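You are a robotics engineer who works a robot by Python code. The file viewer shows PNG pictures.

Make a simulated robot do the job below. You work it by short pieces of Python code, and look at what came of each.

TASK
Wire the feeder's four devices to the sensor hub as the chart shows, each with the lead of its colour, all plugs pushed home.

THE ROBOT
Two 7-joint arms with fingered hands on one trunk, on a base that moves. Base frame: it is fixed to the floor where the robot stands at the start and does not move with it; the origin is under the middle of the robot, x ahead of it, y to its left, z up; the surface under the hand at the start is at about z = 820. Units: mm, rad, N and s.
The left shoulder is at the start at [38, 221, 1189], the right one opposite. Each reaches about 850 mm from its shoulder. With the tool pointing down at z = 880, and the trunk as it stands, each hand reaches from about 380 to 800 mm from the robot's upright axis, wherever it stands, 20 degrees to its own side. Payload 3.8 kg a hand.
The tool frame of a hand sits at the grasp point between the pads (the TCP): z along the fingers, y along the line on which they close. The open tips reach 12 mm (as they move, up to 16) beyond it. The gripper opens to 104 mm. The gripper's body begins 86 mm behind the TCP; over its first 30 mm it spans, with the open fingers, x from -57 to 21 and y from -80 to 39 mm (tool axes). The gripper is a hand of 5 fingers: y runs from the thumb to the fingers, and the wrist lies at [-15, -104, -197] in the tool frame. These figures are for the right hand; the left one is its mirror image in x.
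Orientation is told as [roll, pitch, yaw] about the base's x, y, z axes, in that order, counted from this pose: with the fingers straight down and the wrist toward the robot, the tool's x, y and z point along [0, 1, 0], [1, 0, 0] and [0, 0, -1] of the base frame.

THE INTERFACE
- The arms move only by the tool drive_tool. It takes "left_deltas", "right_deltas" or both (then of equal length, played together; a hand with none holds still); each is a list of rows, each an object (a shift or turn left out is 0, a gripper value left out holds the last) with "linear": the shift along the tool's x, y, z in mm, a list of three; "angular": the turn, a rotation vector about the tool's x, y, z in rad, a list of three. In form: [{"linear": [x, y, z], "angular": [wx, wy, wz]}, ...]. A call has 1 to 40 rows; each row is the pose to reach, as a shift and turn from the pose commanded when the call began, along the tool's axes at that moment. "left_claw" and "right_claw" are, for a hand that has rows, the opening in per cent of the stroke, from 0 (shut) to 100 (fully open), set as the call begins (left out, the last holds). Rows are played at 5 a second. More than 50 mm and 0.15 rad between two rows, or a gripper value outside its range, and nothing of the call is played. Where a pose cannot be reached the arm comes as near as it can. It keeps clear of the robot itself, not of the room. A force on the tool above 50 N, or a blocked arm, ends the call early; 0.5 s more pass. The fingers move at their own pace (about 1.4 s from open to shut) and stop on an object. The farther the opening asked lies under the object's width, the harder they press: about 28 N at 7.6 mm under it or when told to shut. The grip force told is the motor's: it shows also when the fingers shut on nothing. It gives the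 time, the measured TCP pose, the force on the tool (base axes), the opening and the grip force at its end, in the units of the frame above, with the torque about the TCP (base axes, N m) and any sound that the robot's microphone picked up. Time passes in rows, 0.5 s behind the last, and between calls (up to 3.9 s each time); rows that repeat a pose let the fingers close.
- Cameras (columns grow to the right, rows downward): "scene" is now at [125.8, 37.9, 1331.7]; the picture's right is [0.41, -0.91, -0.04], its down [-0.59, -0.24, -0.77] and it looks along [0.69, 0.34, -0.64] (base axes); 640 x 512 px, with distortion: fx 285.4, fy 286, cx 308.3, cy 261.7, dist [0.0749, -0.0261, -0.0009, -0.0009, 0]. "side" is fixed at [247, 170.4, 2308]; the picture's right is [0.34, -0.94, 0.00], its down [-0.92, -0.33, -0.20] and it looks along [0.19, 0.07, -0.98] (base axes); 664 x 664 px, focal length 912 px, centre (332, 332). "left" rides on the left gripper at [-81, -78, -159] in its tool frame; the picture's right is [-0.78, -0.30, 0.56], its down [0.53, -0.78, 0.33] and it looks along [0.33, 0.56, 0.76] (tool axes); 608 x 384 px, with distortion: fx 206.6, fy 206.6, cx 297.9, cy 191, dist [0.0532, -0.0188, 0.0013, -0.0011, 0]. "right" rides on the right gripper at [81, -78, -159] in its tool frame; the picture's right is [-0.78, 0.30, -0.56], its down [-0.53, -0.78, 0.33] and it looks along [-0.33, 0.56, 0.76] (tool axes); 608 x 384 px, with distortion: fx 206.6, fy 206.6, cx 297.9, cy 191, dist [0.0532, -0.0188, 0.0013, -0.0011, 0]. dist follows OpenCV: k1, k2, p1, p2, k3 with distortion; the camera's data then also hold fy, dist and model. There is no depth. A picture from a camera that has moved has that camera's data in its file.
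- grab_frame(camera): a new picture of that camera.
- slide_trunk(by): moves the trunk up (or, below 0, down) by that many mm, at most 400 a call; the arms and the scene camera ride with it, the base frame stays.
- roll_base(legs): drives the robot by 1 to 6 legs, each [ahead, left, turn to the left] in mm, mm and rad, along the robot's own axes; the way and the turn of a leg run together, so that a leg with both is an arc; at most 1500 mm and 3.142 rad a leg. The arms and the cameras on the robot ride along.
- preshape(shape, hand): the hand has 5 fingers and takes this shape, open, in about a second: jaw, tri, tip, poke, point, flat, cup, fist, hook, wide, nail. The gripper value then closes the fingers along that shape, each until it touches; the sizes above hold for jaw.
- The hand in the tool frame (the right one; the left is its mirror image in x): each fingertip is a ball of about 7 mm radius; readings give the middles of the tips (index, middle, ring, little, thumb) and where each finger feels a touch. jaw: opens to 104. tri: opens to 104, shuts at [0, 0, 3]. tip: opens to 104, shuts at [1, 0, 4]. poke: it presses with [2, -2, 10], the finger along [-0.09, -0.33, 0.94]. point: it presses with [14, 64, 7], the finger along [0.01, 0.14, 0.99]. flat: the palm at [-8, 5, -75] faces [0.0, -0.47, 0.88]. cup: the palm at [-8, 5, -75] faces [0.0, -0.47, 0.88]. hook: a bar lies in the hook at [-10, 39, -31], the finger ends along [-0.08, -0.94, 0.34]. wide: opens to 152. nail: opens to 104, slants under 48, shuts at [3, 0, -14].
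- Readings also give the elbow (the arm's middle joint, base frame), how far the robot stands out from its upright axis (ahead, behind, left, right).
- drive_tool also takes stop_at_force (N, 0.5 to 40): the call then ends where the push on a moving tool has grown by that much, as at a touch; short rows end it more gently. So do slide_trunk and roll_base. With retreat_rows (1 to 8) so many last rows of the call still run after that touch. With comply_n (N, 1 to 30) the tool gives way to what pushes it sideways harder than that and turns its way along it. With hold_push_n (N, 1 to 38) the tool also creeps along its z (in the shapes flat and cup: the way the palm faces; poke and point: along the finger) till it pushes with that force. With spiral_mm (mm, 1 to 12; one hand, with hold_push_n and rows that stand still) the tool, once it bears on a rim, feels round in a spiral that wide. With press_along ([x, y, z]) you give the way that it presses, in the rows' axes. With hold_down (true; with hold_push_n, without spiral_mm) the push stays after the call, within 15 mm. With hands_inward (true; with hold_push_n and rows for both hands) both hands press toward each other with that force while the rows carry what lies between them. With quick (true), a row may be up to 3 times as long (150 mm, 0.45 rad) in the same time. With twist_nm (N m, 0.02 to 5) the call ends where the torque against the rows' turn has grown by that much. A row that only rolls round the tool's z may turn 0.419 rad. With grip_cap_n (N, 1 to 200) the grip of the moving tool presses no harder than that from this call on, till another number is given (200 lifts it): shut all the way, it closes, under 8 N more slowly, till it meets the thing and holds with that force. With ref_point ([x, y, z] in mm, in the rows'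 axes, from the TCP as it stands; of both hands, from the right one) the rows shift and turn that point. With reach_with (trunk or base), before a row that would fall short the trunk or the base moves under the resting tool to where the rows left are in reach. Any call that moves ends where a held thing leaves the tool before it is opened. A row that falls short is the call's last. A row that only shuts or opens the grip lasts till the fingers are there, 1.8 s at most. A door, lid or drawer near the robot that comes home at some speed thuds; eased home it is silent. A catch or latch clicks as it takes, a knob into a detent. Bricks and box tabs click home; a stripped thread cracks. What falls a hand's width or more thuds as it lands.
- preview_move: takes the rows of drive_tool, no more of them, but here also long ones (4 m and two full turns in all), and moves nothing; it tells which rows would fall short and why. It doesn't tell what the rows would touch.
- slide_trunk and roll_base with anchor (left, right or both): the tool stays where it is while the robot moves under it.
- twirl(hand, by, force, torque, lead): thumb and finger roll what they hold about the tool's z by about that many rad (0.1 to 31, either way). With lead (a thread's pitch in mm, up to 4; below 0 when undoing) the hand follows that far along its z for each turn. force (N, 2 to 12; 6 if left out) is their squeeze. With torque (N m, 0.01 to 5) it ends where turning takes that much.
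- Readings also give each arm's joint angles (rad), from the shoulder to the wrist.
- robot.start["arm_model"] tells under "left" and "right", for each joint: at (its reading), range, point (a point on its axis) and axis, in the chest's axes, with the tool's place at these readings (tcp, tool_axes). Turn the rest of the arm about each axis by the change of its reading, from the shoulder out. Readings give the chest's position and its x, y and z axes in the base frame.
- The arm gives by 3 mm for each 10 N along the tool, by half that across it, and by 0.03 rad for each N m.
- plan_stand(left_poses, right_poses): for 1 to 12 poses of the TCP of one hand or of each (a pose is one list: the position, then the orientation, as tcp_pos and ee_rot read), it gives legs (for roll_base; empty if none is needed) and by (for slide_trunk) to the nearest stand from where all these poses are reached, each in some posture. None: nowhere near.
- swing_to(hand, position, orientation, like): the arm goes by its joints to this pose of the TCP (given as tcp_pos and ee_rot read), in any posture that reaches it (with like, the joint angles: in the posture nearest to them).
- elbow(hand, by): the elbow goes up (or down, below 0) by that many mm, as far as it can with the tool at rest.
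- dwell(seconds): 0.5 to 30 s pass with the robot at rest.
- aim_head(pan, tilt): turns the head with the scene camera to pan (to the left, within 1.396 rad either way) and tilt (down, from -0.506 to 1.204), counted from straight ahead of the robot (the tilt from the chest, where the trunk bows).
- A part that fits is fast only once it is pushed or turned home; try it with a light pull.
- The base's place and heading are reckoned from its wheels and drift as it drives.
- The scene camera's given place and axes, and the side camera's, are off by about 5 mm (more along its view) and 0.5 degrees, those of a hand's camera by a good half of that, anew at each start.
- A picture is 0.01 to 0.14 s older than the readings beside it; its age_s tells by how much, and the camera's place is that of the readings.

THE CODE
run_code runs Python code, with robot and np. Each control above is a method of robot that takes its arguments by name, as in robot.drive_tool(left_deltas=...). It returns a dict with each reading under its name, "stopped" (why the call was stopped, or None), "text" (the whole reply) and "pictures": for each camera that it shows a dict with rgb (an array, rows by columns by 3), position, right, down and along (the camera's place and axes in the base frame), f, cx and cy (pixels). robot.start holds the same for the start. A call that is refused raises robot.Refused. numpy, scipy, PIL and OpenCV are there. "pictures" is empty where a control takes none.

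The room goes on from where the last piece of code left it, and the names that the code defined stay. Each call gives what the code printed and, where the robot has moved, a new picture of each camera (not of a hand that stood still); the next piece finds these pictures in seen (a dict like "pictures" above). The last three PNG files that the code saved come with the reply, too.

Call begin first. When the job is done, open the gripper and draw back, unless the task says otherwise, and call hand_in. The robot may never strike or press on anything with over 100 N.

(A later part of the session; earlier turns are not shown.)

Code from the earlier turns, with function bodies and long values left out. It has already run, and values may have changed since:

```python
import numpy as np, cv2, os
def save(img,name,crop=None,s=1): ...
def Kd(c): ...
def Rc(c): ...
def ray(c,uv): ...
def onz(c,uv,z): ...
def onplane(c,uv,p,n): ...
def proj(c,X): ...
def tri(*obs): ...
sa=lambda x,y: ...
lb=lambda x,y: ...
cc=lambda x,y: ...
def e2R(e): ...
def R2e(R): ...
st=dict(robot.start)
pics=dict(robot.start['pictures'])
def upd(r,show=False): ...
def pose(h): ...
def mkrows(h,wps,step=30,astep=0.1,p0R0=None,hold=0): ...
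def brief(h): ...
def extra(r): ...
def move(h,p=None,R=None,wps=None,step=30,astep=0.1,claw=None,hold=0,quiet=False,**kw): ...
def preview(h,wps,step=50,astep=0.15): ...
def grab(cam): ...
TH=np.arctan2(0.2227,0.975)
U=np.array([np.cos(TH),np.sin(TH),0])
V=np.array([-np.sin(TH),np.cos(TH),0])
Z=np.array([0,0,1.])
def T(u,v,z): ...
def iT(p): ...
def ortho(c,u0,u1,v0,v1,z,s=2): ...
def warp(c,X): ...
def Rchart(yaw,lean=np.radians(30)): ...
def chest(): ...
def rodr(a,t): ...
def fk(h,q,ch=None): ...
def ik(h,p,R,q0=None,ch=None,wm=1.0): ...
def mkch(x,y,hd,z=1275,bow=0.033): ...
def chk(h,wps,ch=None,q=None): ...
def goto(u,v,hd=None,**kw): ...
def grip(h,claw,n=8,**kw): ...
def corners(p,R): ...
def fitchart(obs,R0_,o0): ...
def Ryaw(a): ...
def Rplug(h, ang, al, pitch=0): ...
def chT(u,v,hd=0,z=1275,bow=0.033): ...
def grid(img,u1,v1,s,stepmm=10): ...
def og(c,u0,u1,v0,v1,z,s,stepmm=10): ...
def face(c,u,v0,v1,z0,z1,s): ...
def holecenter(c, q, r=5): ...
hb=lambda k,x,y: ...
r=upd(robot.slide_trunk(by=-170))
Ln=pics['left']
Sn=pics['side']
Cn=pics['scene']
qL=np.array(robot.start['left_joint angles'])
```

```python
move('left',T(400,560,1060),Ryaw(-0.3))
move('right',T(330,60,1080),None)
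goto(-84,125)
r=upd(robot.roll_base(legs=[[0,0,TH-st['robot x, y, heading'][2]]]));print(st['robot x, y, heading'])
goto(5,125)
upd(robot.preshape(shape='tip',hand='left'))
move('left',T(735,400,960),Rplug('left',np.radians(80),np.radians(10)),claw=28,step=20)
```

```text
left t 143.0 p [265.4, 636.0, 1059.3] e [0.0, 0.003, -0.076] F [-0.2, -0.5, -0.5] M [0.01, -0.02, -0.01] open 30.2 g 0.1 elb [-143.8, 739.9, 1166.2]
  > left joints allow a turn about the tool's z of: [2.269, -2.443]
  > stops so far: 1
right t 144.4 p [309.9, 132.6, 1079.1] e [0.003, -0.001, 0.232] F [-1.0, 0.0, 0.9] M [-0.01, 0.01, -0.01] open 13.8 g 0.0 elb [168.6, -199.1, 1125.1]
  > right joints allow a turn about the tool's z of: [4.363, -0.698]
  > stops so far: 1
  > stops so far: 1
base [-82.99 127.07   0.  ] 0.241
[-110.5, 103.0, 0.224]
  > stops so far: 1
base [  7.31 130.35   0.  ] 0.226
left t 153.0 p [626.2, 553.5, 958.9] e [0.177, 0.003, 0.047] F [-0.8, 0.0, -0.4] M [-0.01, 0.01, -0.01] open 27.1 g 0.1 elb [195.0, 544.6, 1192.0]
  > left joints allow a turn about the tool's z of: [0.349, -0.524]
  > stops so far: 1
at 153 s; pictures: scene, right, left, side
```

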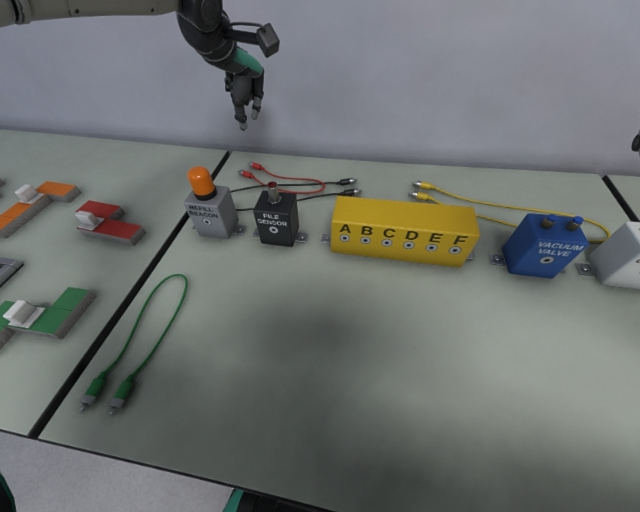

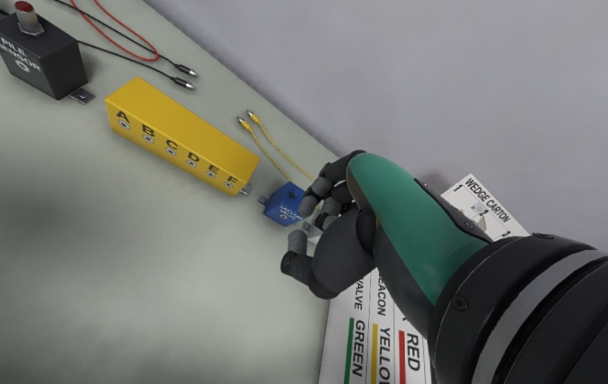

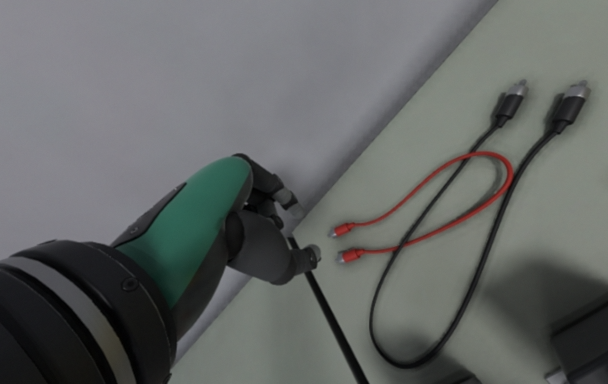

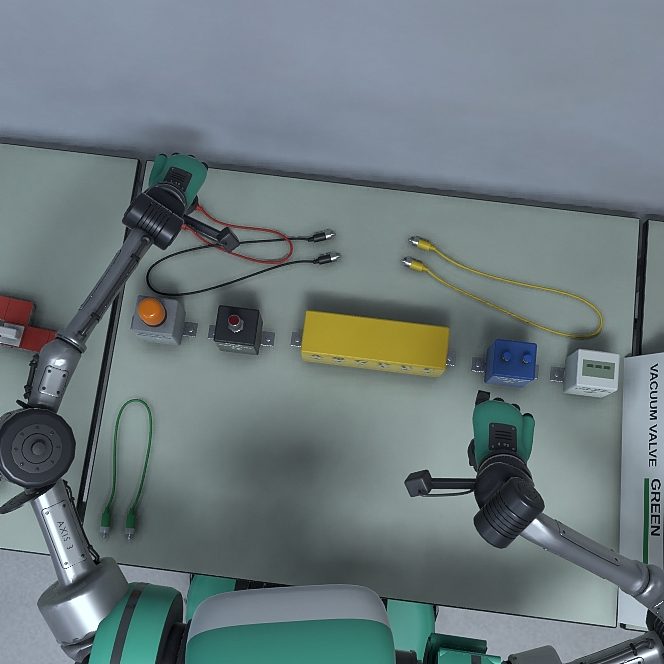

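```python
pics.update(seen);Ln=pics['left']
save(og(Ln,600,830,130,490,824,4,20),'a.png')
def snap(h):
    c=dict(grab(h));r=st
    c['tp'],c['tR']=pose(h);c['h']=h;return c
views=[]
d2r=np.radians
move('left',T(520,330,1010),Rplug('left',d2r(40),d2r(20)),quiet=True)
for p,ang,a in [((470,250,920),0,35),((450,130,900),0,50),((470,30,900),0,25),((430,200,930),25,35),((470,360,890),-10,45),((480,-40,900),-20,40)]:
    move('left',T(*p),Rplug('left',d2r(ang),d2r(a)),step=25,hold=2,quiet=True);views.append(snap('left'))
    print(iT(st['left_tcp_pos']),iT(st['left_elbow']),np.array(st['left_joint angles']),views[-1]['tR'].T@(views[-1]['position']-views[-1]['tp']))
save(np.vstack([np.hstack([v['rgb'][40:384,200:520] for v in views[i:i+3]]) for i in (0,3)]),'b.png',None,1.5)
```

```text
[470.51 249.7  919.1 ] [ 182.47  612.96 1166.6 ] [-0.68  1.94  0.81  2.34  1.48 -0.48 -0.62] [ -80.85  -77.5  -160.13]
[450.24 130.83 901.1 ] [ 285.46  536.61 1162.2 ] [-1.04  2.36  1.02  2.44  0.3  -0.76  0.46] [ -80.25  -76.48 -158.26]
[462.9   64.13 901.7 ] [ 324.26  485.08 1154.2 ] [-1.17  2.57  1.27  2.15  0.92 -0.71  0.17] [ -81.43  -77.25 -158.14]
[432.51 188.83 925.1 ] [ 251.5  557.7 1196. ] [-0.83  2.27  1.04  2.51  0.79 -0.93  0.6 ] [ -80.65  -78.65 -159.44]
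[436.86 194.4  925.3 ] [ 247.41  565.4  1197.9 ] [-0.83  2.24  1.02  2.51  0.79 -0.89  0.56] [ -82.19  -79.11 -159.57]
[460.62  55.01 910.9 ] [ 328.37  486.91 1152.2 ] [-1.15  2.56  1.27  2.18  0.84 -0.69  0.17] [ -80.66  -78.65 -158.71]
at 165 s; pictures: scene, left, side, a.png, b.png
```

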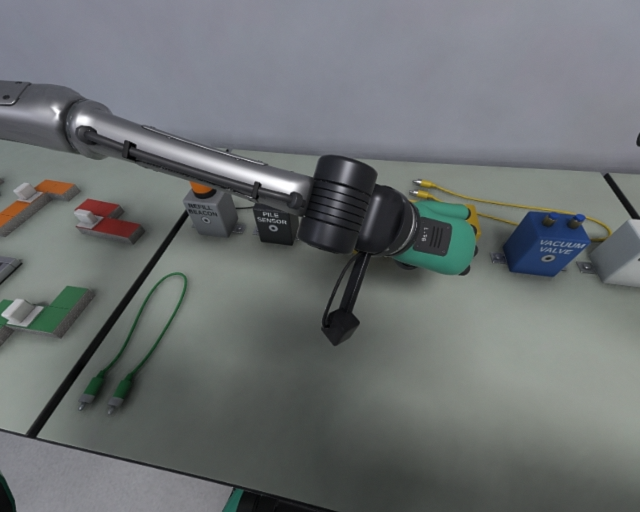

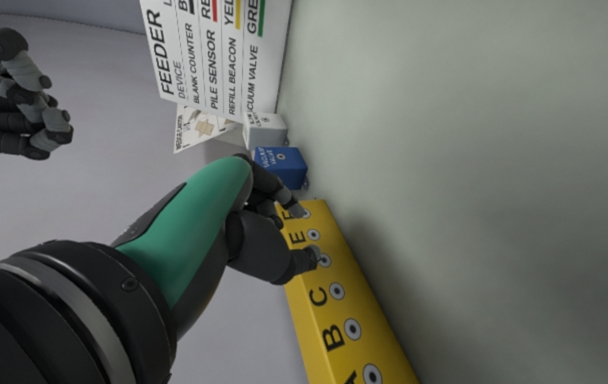

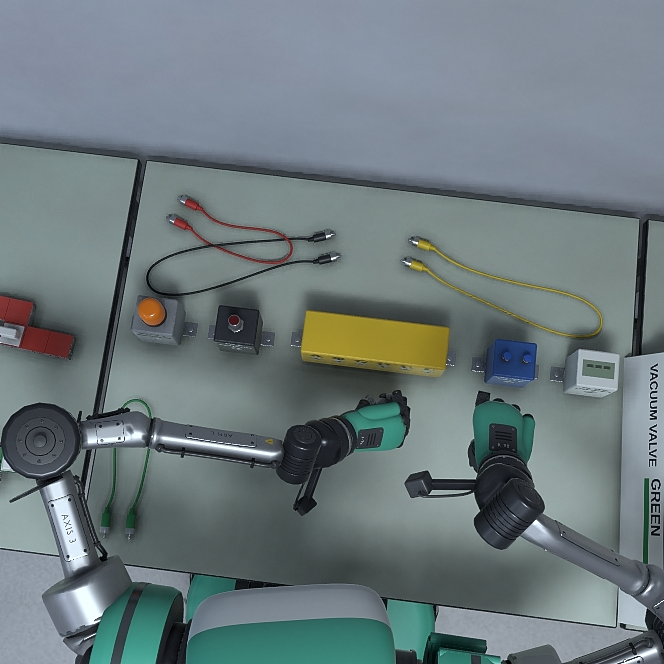

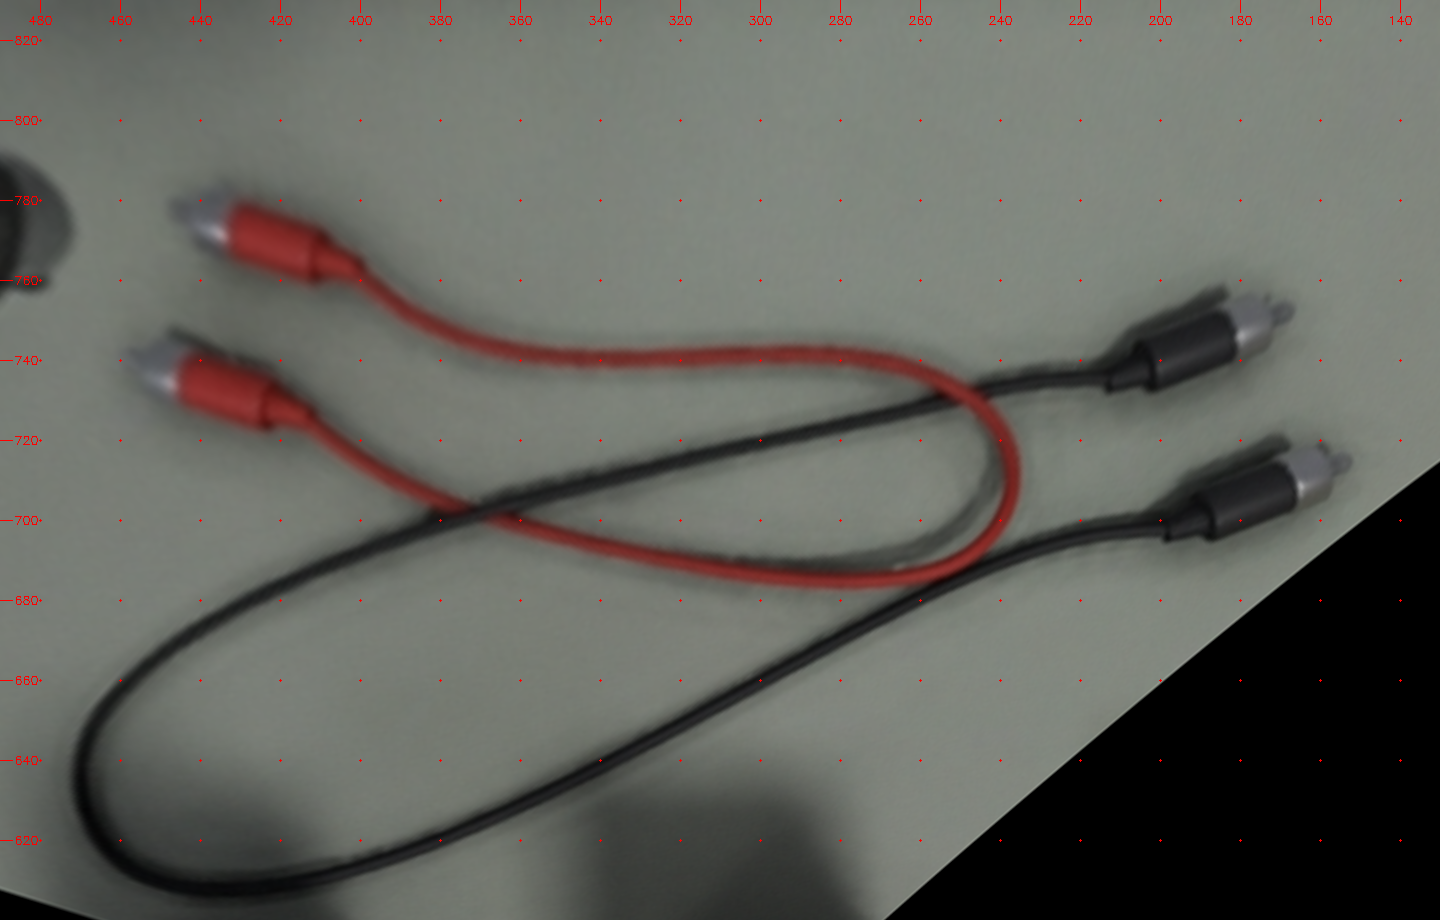

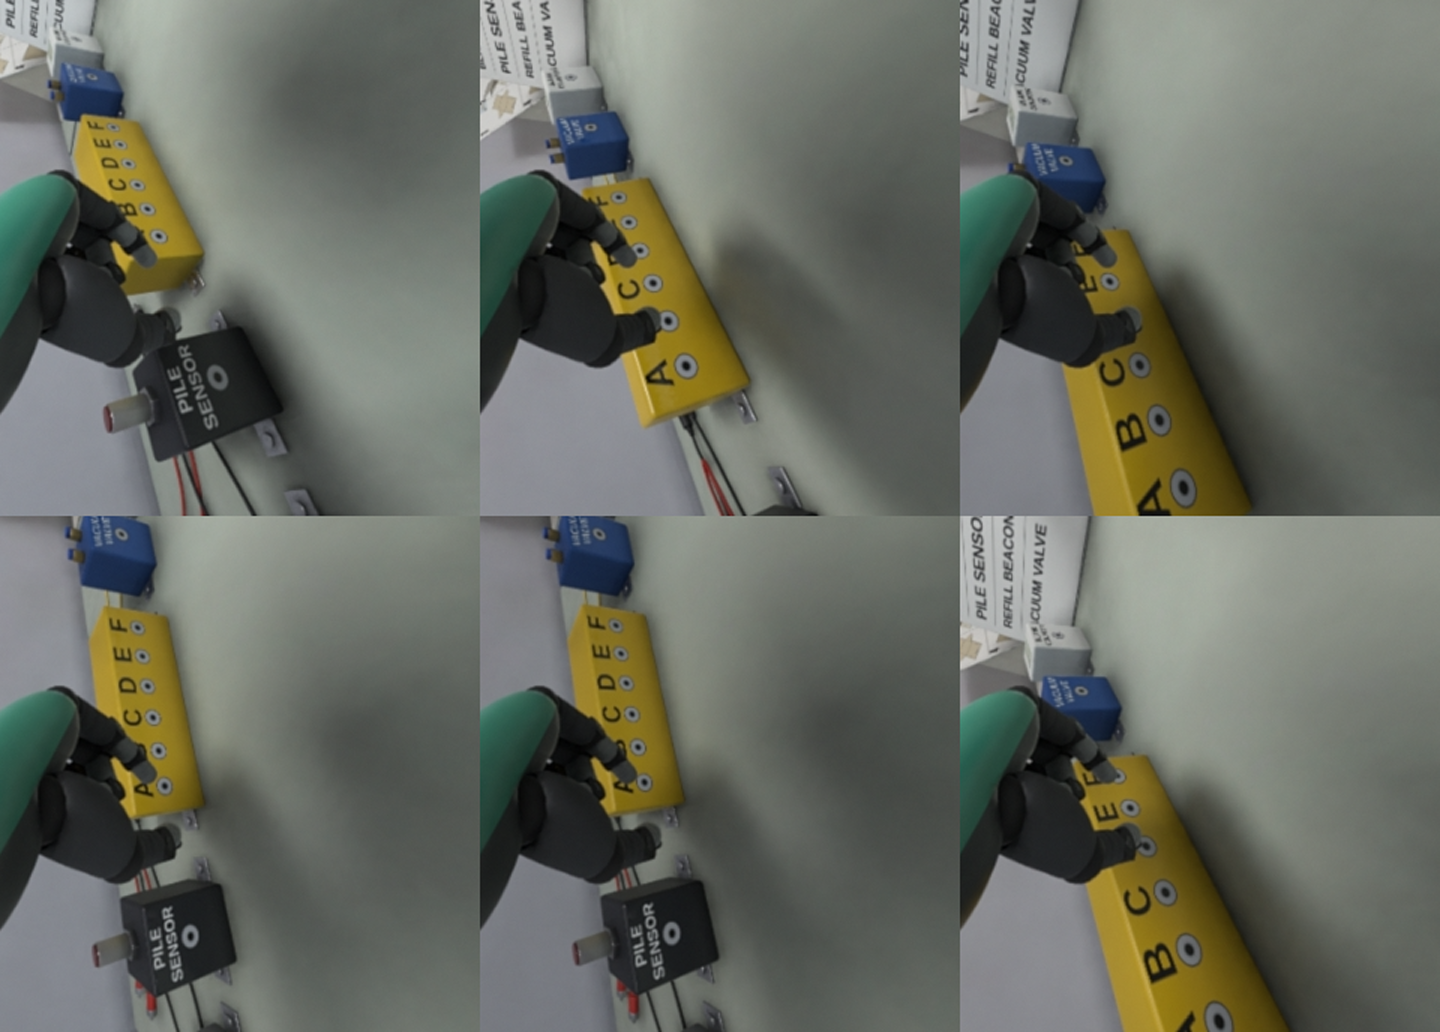

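```python
_move=move
def move(h,*a,quiet=False,**k):
    r=_move(h,*a,quiet=True,**k)
    for l in r['text'].split('\n'):
        if 'reach' in l or 'short' in l or 'sound' in l or 'heard' in l or 'click' in l or 'thud' in l: print('  !',l)
    if not quiet: b2(h)
    return r
def b2(h):
    F=np.array(st[h+'_wrist_force']);print(h[0].upper(),'t%.0f'%st['clock'],'p',iT(st[h+'_tcp_pos']).round(1),'F',iT(F).round(1),'open',st[h+'_opening'],'g',st[h+'_gripper_force'],'elb',iT(st[h+'_elbow']).round(),'q',np.array(st[h+'_joint angles']))
PORT={'A':(530.3,170,863.7),'B':(530.6,133.6,863.7),'C':(531,97.3,863.7),'D':(531.3,61.2,864),'E':(531.6,25,864),'F':(532,-11,864),'valve':(532,-140,864),'counter':(532,-272,864),'pile':(530,300,863),'beacon':(529.5,430.4,863)}
PORT={k:T(*v) for k,v in PORT.items()}
def patch(c,X,r=16,s=5):
    a=np.arange(-r*s,r*s+1)/s
    zz,vv=np.meshgrid(-a,-a,indexing='ij')
    return warp(c,X+vv[...,None]*V+zz[...,None]*Z)
_s=5;_a=np.arange(-9*_s,9*_s+1)/_s;_rr=np.hypot(*np.meshgrid(_a,_a))
TMPL=cv2.GaussianBlur(np.where(_rr<3,0,np.where(_rr<7.6,1,0.25)).astype(np.float32),(0,0),4)
MASK=(_rr<8.6).astype(np.float32)
def findhole(c,X,r=18):
    q=proj(c,X)
    if not(8<q[0]<c['rgb'].shape[1]-8 and 8<q[1]<c['rgb'].shape[0]-8) or (X-c['position'])@c['along']<30: return None,0,None
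    P_=patch(c,X,r,_s);g=P_.min(2).astype(np.float32)
    m=cv2.matchTemplate(g,TMPL,cv2.TM_CCOEFF_NORMED,mask=MASK);m[~np.isfinite(m)]=0
    iy,ix=np.unravel_index(m.argmax(),m.shape);sc=m[iy,ix]
    if min(iy,ix)==0 or max(iy,ix)==m.shape[0]-1: return None,0,P_
    dx=0.5*(m[iy,ix-1]-m[iy,ix+1])/(m[iy,ix-1]-2*sc+m[iy,ix+1]);dy=0.5*(m[iy-1,ix]-m[iy+1,ix])/(m[iy-1,ix]-2*sc+m[iy+1,ix])
    c0=(m.shape[0]-1)/2
    Xn=X-V*(ix+dx-c0)/_s-Z*(iy+dy-c0)/_s
    return Xn,sc,P_
rows=[]
for v in views:
    row=[];out=[]
    for k,X in PORT.items():
        Xn,sc,P_=findhole(v,X)
        if Xn is not None and sc>0.6: out.append('%s %.1f %.1f (%.2f)'%(k,*iT(Xn-X)[1:],sc))
        row.append(np.zeros((181,181,3),np.uint8) if P_ is None else P_)
    rows.append(np.hstack(row));print(' | '.join(out))
save(np.vstack(rows),'a.png',None,0.8)
```

```text
A -1.9 -1.0 (0.95) | B -1.6 -0.5 (0.96) | C -1.5 -0.1 (0.96) | D -1.2 -0.0 (0.95) | E -0.7 0.5 (0.92) | F -0.5 0.7 (0.81) | pile -0.5 -2.3 (0.87)
A 0.6 -0.6 (0.92) | B 0.8 -0.5 (0.92) | C 0.9 0.1 (0.95) | D 1.0 -0.3 (0.90) | E 1.4 0.4 (0.98) | F 1.5 0.8 (0.96) | valve 3.7 2.4 (0.87)
A 0.8 -1.7 (0.87) | B 0.8 -1.2 (0.88) | C 0.8 -1.0 (0.93) | E 0.8 -0.6 (0.96) | valve 2.5 1.8 (0.92)
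A 0.0 -1.3 (0.95) | B 0.1 -1.0 (0.96) | C 0.2 -0.6 (0.95) | D 0.2 -0.5 (0.97) | E 0.4 -0.1 (0.97) | F 0.4 0.2 (0.96) | valve 1.9 2.2 (0.97) | pile 2.6 -2.6 (0.87)
A 0.9 -1.0 (0.94) | B 1.1 -0.8 (0.97) | C 1.1 -0.5 (0.96) | D 1.2 -0.4 (0.98) | E 1.4 -0.1 (0.97) | F 1.4 0.1 (0.96) | valve 3.1 1.8 (0.96) | pile 3.2 -2.0 (0.87)
A 0.2 -2.7 (0.63) | B 1.0 -2.0 (0.88) | C 0.8 -1.6 (0.90) | D 0.7 -1.9 (0.77) | E 0.5 -1.2 (0.95) | valve 1.0 1.0 (0.95)
at 165 s; pictures: a.png
```

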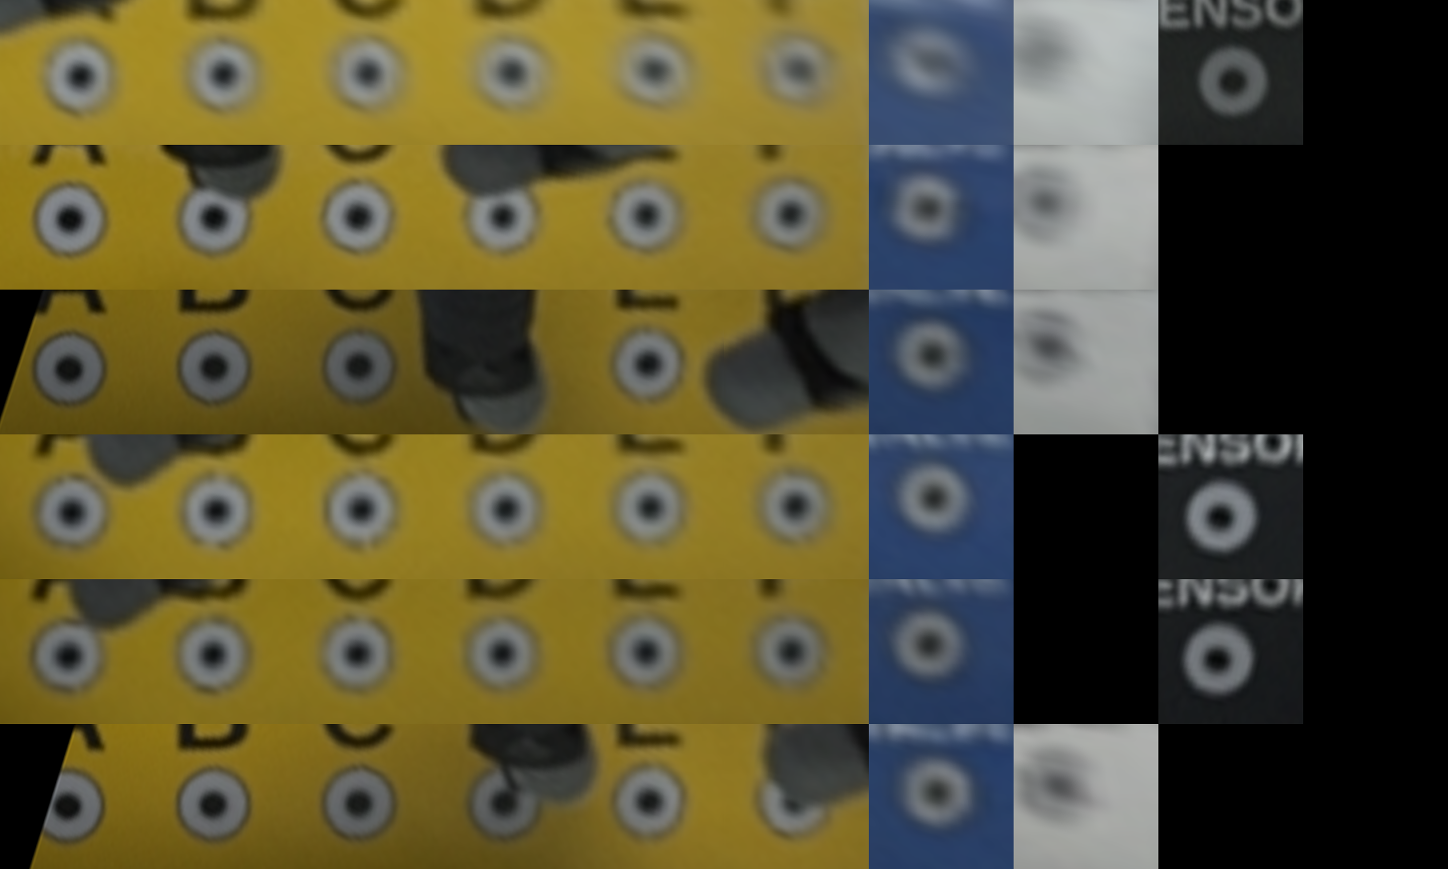

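```python
def dirv(ang,el=0): return np.cos(el)*(np.cos(ang)*U+np.sin(ang)*V)+np.sin(el)*Z
SEC=[(7.5,2.5),(0,2.5),(0,7),(-9,7),(-9,6.5),(-30,6.5),(-30,3.8),(-39,2.6)]
def zoom(c,X,half=45,s=6,up=None):
    # virtual pinhole view centred on X, s px/mm at X's distance, upright
    w_=X-c['position'];D=np.linalg.norm(w_);w_=w_/D
    up=Z if up is None else up
    if abs(w_@up)>0.97: up=U
    r_=np.cross(w_,up);r_/=np.linalg.norm(r_);d_=np.cross(w_,r_)
    a=np.arange(-half*s,half*s)/s;xx,yy=np.meshgrid(a,a)
    img=warp(c,X+xx[...,None]*r_+yy[...,None]*d_)
    vc=dict(position=np.array(c['position']),right=r_,down=d_,along=w_,f=D*s,cx=half*s,cy=half*s,rgb=img)
    return vc
def drawplug(vc,o,a,col=(0,255,255)):
    img=vc['rgb'];w_=o-vc['position'];e1=np.cross(a,w_);e1/=np.linalg.norm(e1);e2=np.cross(a,e1)
    t=np.linspace(0,2*np.pi,37)
    def pl(P_,cl=False): cv2.polylines(img,[(proj(vc,P_)*16).astype(np.int32)],cl,col,1,cv2.LINE_AA,4)
    for s_,r_ in [(0,7),(-9,7),(-30,6.5),(-39,2.6)]: pl(o+a*s_+r_*(np.cos(t)[:,None]*e1+np.sin(t)[:,None]*e2))
    for sg in (1,-1): pl(np.array([o+a*s_+sg*r_*e1 for s_,r_ in SEC]))
    pl(o+a*7.5+2.5*(np.cos(t)[:,None]*e1+np.sin(t)[:,None]*np.cross(e1,w_/np.linalg.norm(w_))))
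def mark(vc,X,col=(255,0,255),r=4):
    for q in np.atleast_2d(proj(vc,X)): cv2.drawMarker(vc['rgb'],tuple(np.round(q).astype(int)),col,cv2.MARKER_CROSS,2*r+1,1)
def tips(h):
    p,R=pose(h);return p+np.array(st[h+'_fingertips'])@R.T
def bright(img,g=0.7): return (255*(img/255.)**g).astype(np.uint8)
PIN=np.array([0,0,3.3])   # pinch point in the tool frame
move('left',T(460,100,990),None,quiet=True)
move('left',T(640,330,1010),Rplug('left',d2r(50),d2r(20)))
AL=d2r(30)
ang=d2r(70.4);g=T(768,418,827)
Rk=Rplug('left',ang,AL)
move('left',wps=[(g+Z*110-Rk@PIN,Rk),(g+Z*35-Rk@PIN,Rk)],step=15,hold=2,claw=28)
c=snap('left');vc=zoom(c,g,50,7);vc['rgb']=bright(vc['rgb']);drawplug(vc,g+dirv(ang)*21,dirv(ang));mark(vc,tips('left')[[0,4]])
save(vc['rgb'],'a.png')
```

```text
L t168 p [ 639.6  331.4 1008.3] F [-0.  -0.5  0.6] open 26.9 g 0.2 elb [ 259.  550. 1203.] q [-0.83  2.29  1.13  1.65  1.55 -0.91  0.04]
  ! left hand out of reach, approached as far as the arm can: row 12 (row 12: joint 1, 2 at its end (1 is at the shoulder); short by 7.0 mm and 0.017 rad)
L t171 p [762.3 413.7 944.2] F [ 0.4  0.  -0.8] open 26.9 g 0.0 elb [ 326.  484. 1153.] q [-1.14  2.56  1.2   1.08  1.23 -0.87  0.18]
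at 171 s; pictures: scene, left, side, a.png
```

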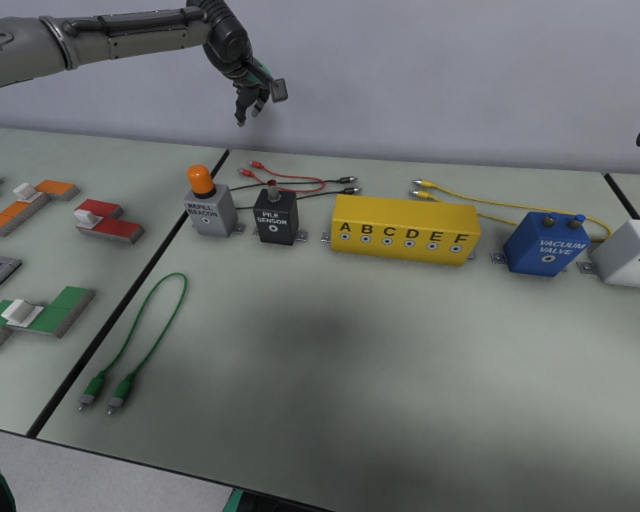

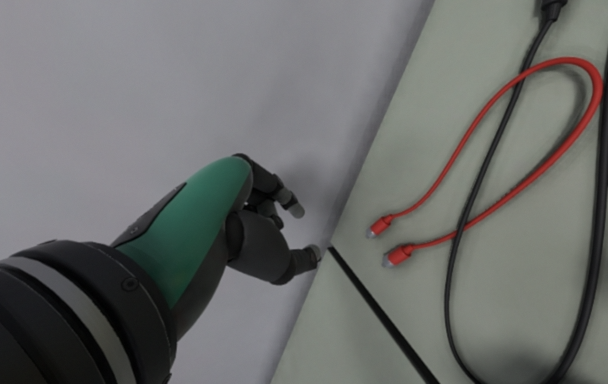

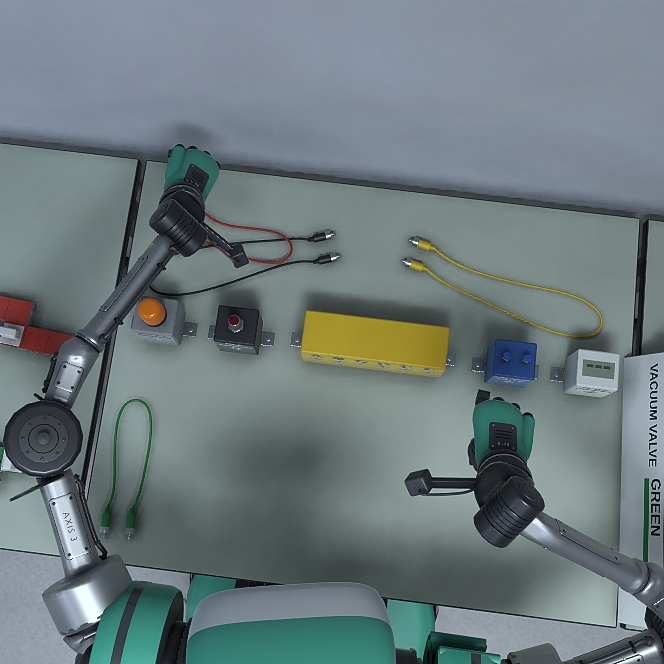

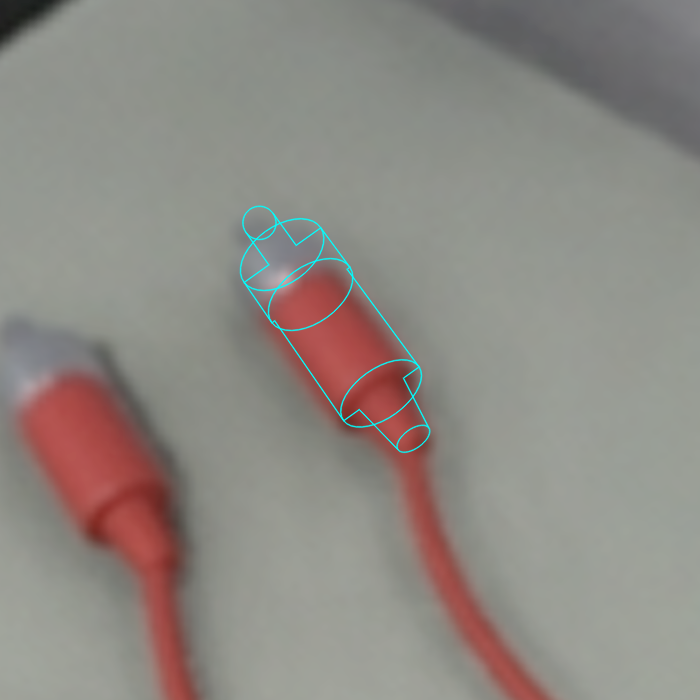

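```python
move('left',T(700,420,1020),None)
move('left',T(520,480,1080),Rplug('left',d2r(70),d2r(15)))
pt,Rt=T(560,480,1080),Rplug('left',d2r(70),d2r(15))
qn,*e=ik('left',pt,Rt,np.array([1.3,0.6,-1.0,1.4,0.6,-1.2,0.2]));print(qn,e,iT(fk('left',qn)[2][3]))
q0=np.array(st['left_joint angles'])
for t in np.linspace(0,1,7):
    p_,R_,pts=fk('left',q0+(qn-q0)*t);print(iT(p_).round(),iT(pts[3]).round(),iT(pts[5]).round())
```

```text
L t173 p [ 700.2  418.4 1020.5] F [ 0.  -0.3  0. ] open 26.9 g 0.0 elb [ 281.  530. 1197.] q [-0.93  2.38  1.16  1.42  1.25 -1.02  0.25]
L t175 p [ 520.7  479.8 1078.7] F [ 0.4  0.  -0.3] open 26.9 g 0.1 elb [ 140.  627. 1157.] q [-0.58  1.78  1.21  1.93  1.51 -1.32  0.14]
[ 1.72  1.22 -1.01  1.78  1.32 -1.48  0.07] [np.float64(0.0035302005362943412), np.float64(9.746649376275405e-06), np.float64(0.5302940630951556)] [ 195.18  613.94 1112.24]
[ 520.  480. 1080.] [ 139.  629. 1157.] [ 409.  481. 1274.]
[ 505.  541. 1082.] [ 110.  636. 1146.] [ 393.  529. 1275.]
[ 496.  574. 1070.] [  97.  640. 1122.] [ 384.  565. 1263.]
[ 501.  577. 1054.] [ 104.  640. 1096.] [ 390.  579. 1248.]
[ 518.  553. 1046.] [ 129.  635. 1081.] [ 409.  566. 1241.]
[ 541.  515. 1055.] [ 164.  626. 1086.] [ 432.  530. 1250.]
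[ 560.  480. 1080.] [ 195.  614. 1112.] [ 449.  481. 1274.]
at 175 s; pictures: scene, left, side
```

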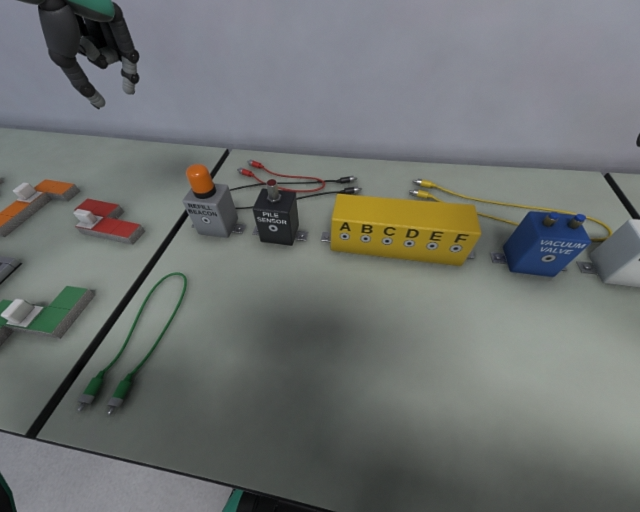

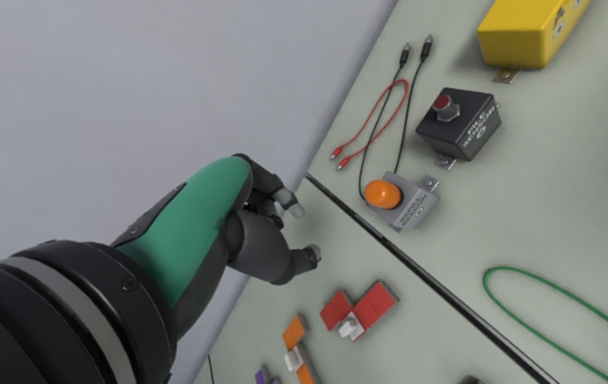

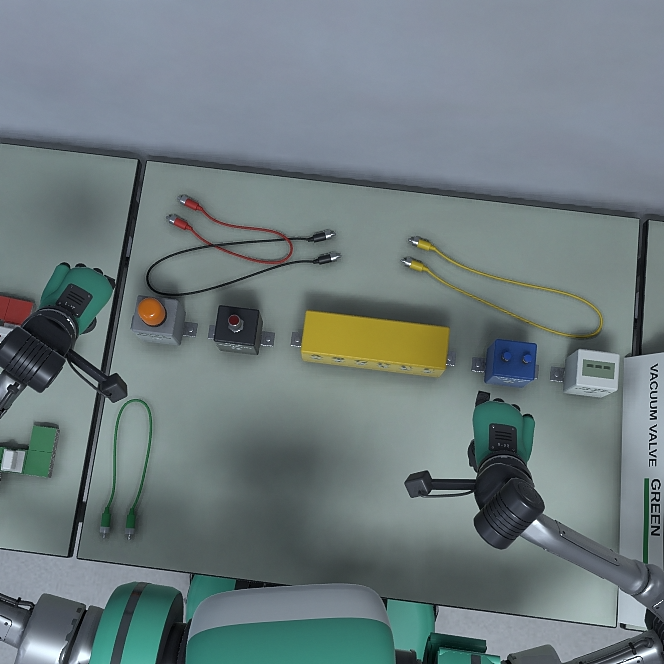

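```python
def swing(h,p,R,like=None):
    kw={} if like is None else dict(like=[float(x) for x in like])
    r=upd(robot.swing_to(hand=h,position=[float(x) for x in p],orientation=[float(x) for x in R2e(R)],**kw));b2(h);return r
pt=T(610,470,1060);qn,*e=ik('left',pt,Rt,qn)
swing('left',pt,Rt,qn)
move('left',g+Z*120-Rk@PIN,Rk,step=20)
print(iT(fk('left',st['left_joint angles'])[2][5]))
move('left',g+Z*35-Rk@PIN,Rk,step=10,hold=2,stop_at_force=5)
c=snap('left');vc=zoom(c,g,50,7);vc['rgb']=bright(vc['rgb']);drawplug(vc,g+dirv(ang)*21,dirv(ang));mark(vc,tips('left')[[0,4]])
save(vc['rgb'],'a.png')
```

```text
L t179 p [ 609.2  470.5 1059.5] F [-0.7  0.6  0.7] open 26.9 g 0.1 elb [ 200.  590. 1192.] q [-0.52  2.08  0.98  1.62  1.64 -1.1   0.08]
L t182 p [768.  416.5 950. ] F [-0.3 -0.2  0.3] open 26.9 g 0.0 elb [ 331.  487. 1132.] q [-1.15  2.56  1.33  1.05  1.19 -0.96  0.13]
[ 640.54  370.33 1128.97]
  ! left hand out of reach, approached as far as the arm can: row 6 (row 6: joint 1, 2 at its end (1 is at the shoulder); short by 10.0 mm and 0.0 rad)
L t185 p [766.5 416.4 903.4] F [0.2 0.3 0.1] open 26.9 g 0.0 elb [ 334.  489. 1120.] q [-1.18  2.56  1.23  1.07  1.17 -0.87  0.21]
at 185 s; pictures: scene, left, side, a.png
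```

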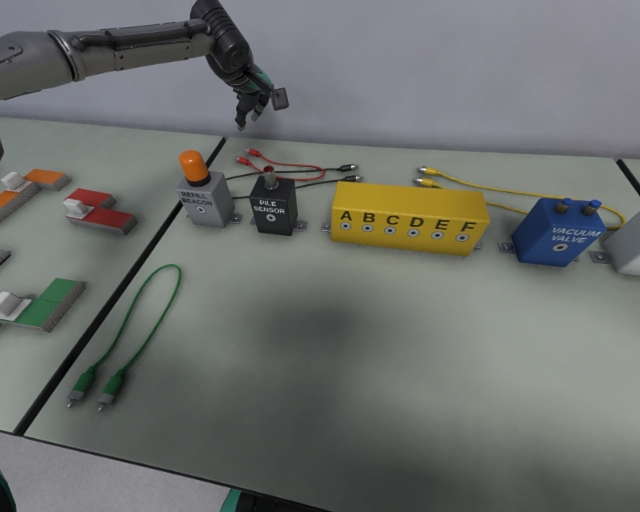

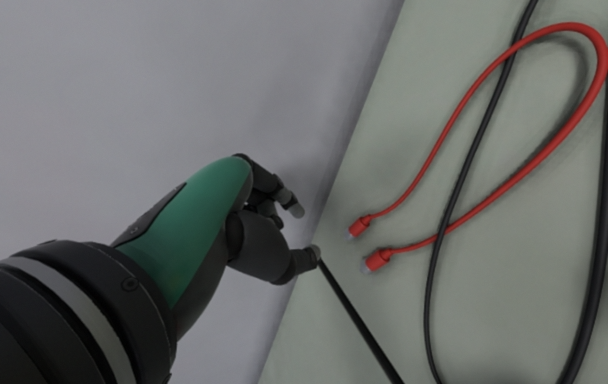

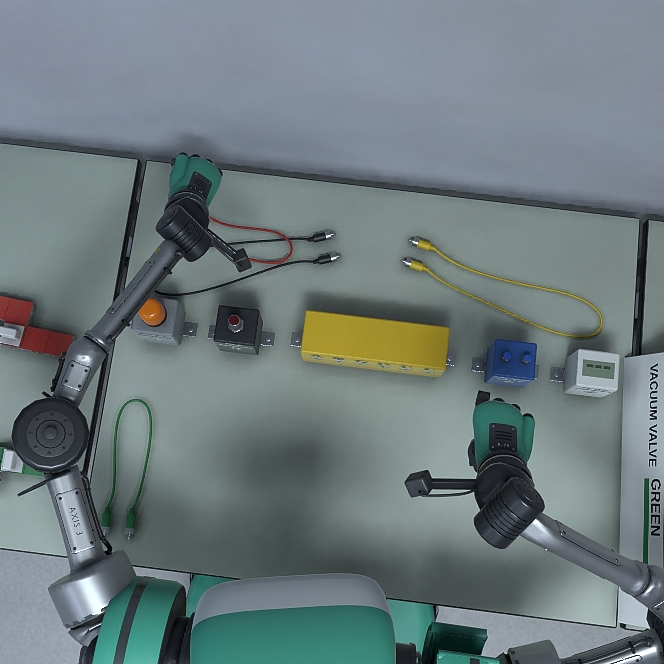

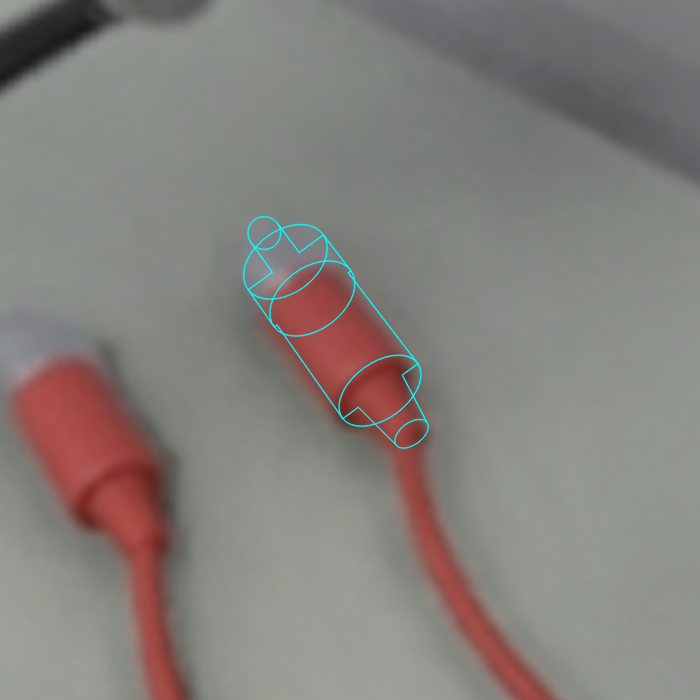

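```python
print(qn)
move('left',T(740,420,1020),None)
move('left',T(520,480,1080),Rt)
pt=T(560,480,1000)
qn,*e=ik('left',pt,Rt,np.array([1.0,0.8,-0.8,1.6,0.8,-1.2,0.2]));print(qn,e,iT(fk('left',qn)[2][3]))
pt=T(560,480,1060)
qn,*e=ik('left',pt,Rt,qn,wm=0.01);print(qn,e,iT(fk('left',qn)[2][3]))
r=swing('left',pt,Rt,qn);extra(r)
```

```text
[ 1.86  1.11 -1.26  1.62  1.32 -1.35  0.06]
L t186 p [ 738.4  420.5 1020.6] F [-0.4 -1.7 -0.3] open 26.9 g 0.1 elb [ 309.  502. 1179.] q [-0.9   2.5   1.18  1.19  1.35 -1.02  0.12]
L t188 p [ 521.6  479.7 1078.1] F [ 0.7 -0.1 -0.7] open 26.9 g 0.0 elb [ 147.  630. 1143.] q [-0.57  1.78  1.27  1.92  1.53 -1.36  0.14]
[ 1.65  1.32 -1.1   1.9   1.29 -1.3   0.13] [np.float64(0.0037342213806222783), np.float64(1.0092954643785456e-05), np.float64(0.617764937242304)] [ 173.34  625.42 1086.92]
[ 1.71  1.24 -0.99  1.81  1.32 -1.47  0.08] [np.float64(2.4527004342920098e-05), np.float64(7.797572209876761e-08), np.float64(0.5355744705780923)] [ 195.18  616.61 1094.44]
L t193 p [ 560.2  479.9 1061. ] F [0.7 0.3 0. ] open 26.9 g 0.2 elb [ 161.  618. 1171.] q [-0.41  1.91  0.97  1.81  1.58 -1.2   0.12]
  > stops so far: 1
at 193 s; pictures: scene, left, side
```

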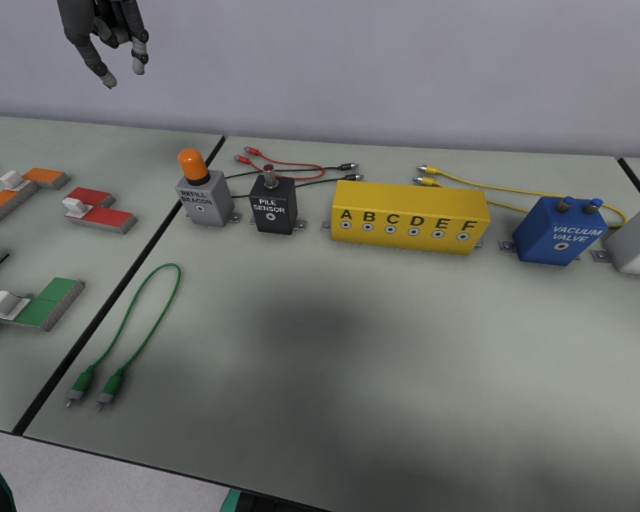

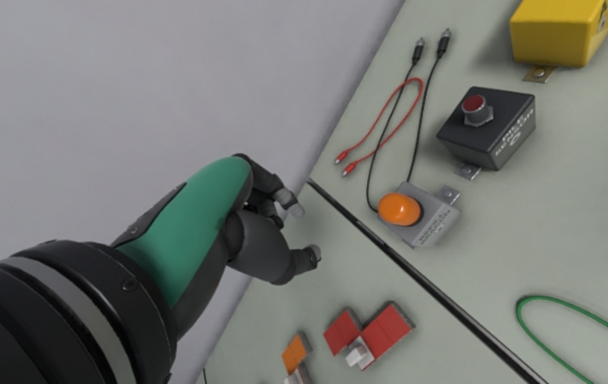

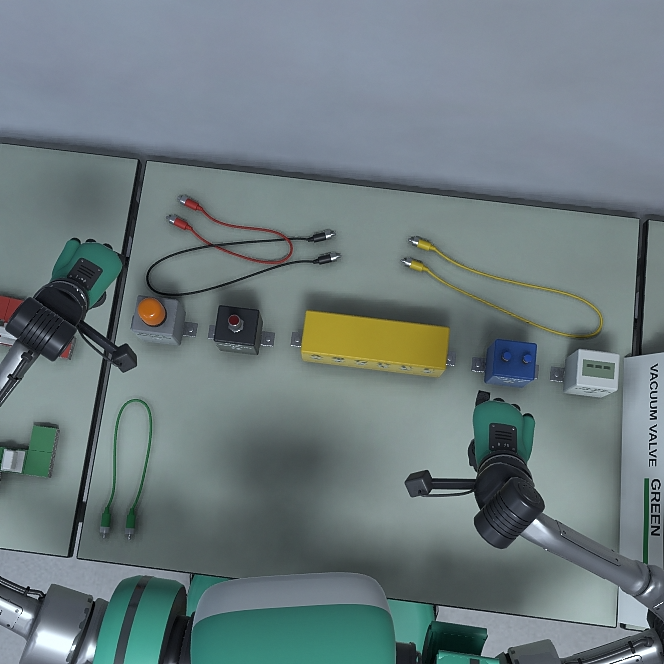

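```python
pt=T(600,170,1070)
qn,*e=ik('left',pt,Rt,qn);print(qn,e,iT(fk('left',qn)[2][3]))
try:
    r=swing('left',pt,Rt,qn);extra(r)
except robot.Refused as ex: print('refused',ex)
print(st['chest position'])
```

```text
[ 2.16  0.45 -1.52  1.56  1.29 -1.47  0.67] [np.float64(0.000665571488404095), np.float64(3.747019475724999e-06), np.float64(0.5384078715869214)] [ 332.97  450.21 1185.24]
L t198 p [ 596.5  178.  1067. ] F [-0.2  0.2 -0.6] open 26.9 g 0.0 elb [ 322.  480. 1178.] q [-1.03  2.58  1.64  1.67  1.26 -1.37  0.7 ]
  > stops so far: 1
[5.7, 132.2, 1099.0]
at 198 s; pictures: scene, left, side
```

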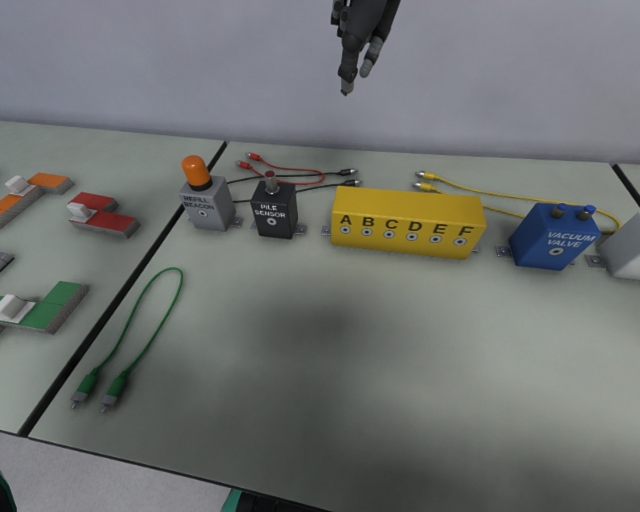

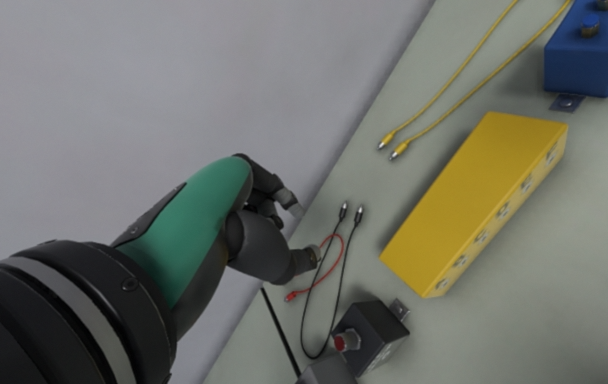

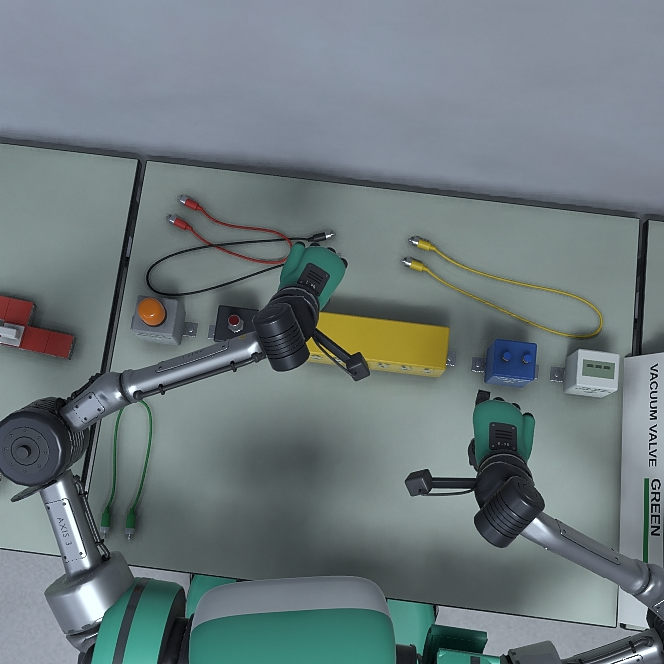

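```python
move('left',T(490,480,1080),Rt)
pt=T(690,450,1050)
qn,*e=ik('left',pt,Rt,np.array([1.6,0.7,-1.0,1.4,0.9,-1.3,0.1]),wm=0.01);print(qn,e,iT(fk('left',qn)[2][3]))
q0=np.array(st['left_joint angles'])
for t in np.linspace(0,1,7):
    p_,R_,pts=fk('left',q0+(qn-q0)*t);print(iT(p_).round(),iT(pts[3]).round(),iT(pts[5]).round())
try:
    r=swing('left',pt,Rt,qn);extra(r)
except robot.Refused as ex: print('refused',ex)
```

```text
L t201 p [ 480.8  464.7 1112.7] F [-0.2 -0.1 -0.1] open 26.9 g 0.0 elb [ 167.  624. 1134.] q [-0.86  1.83  1.76  1.97  1.49 -1.67  0.21]
[ 1.75  0.78 -0.97  1.25  1.1  -1.44 -0.09] [np.float64(3.3132045714841743e-05), np.float64(9.245745370048518e-08), np.float64(0.5637155649245522)] [ 303.14  537.16 1086.82]
[ 481.  465. 1114.] [ 167.  624. 1134.] [ 379.  446. 1312.]
[ 472.  581. 1114.] [ 116.  638. 1119.] [ 369.  548. 1310.]
[ 463.  659. 1070.] [  96.  642. 1073.] [ 361.  640. 1268.]
[ 492.  671. 1005.] [ 119.  634. 1023.] [ 390.  682. 1204.]
[560. 616. 966.] [178. 613. 999.] [ 460.  654. 1163.]
[635. 527. 981.] [ 250.  579. 1020.] [ 538.  565. 1179.]
[ 690.  450. 1050.] [ 303.  537. 1087.] [ 579.  451. 1244.]
L t206 p [ 689.9  450.  1050.4] F [-0.3 -0.5  0. ] open 26.9 g 0.1 elb [ 264.  540. 1200.] q [-0.73  2.33  1.07  1.26  1.72 -1.03 -0.01]
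  > stops so far: 1
at 206 s; pictures: scene, left, side
```

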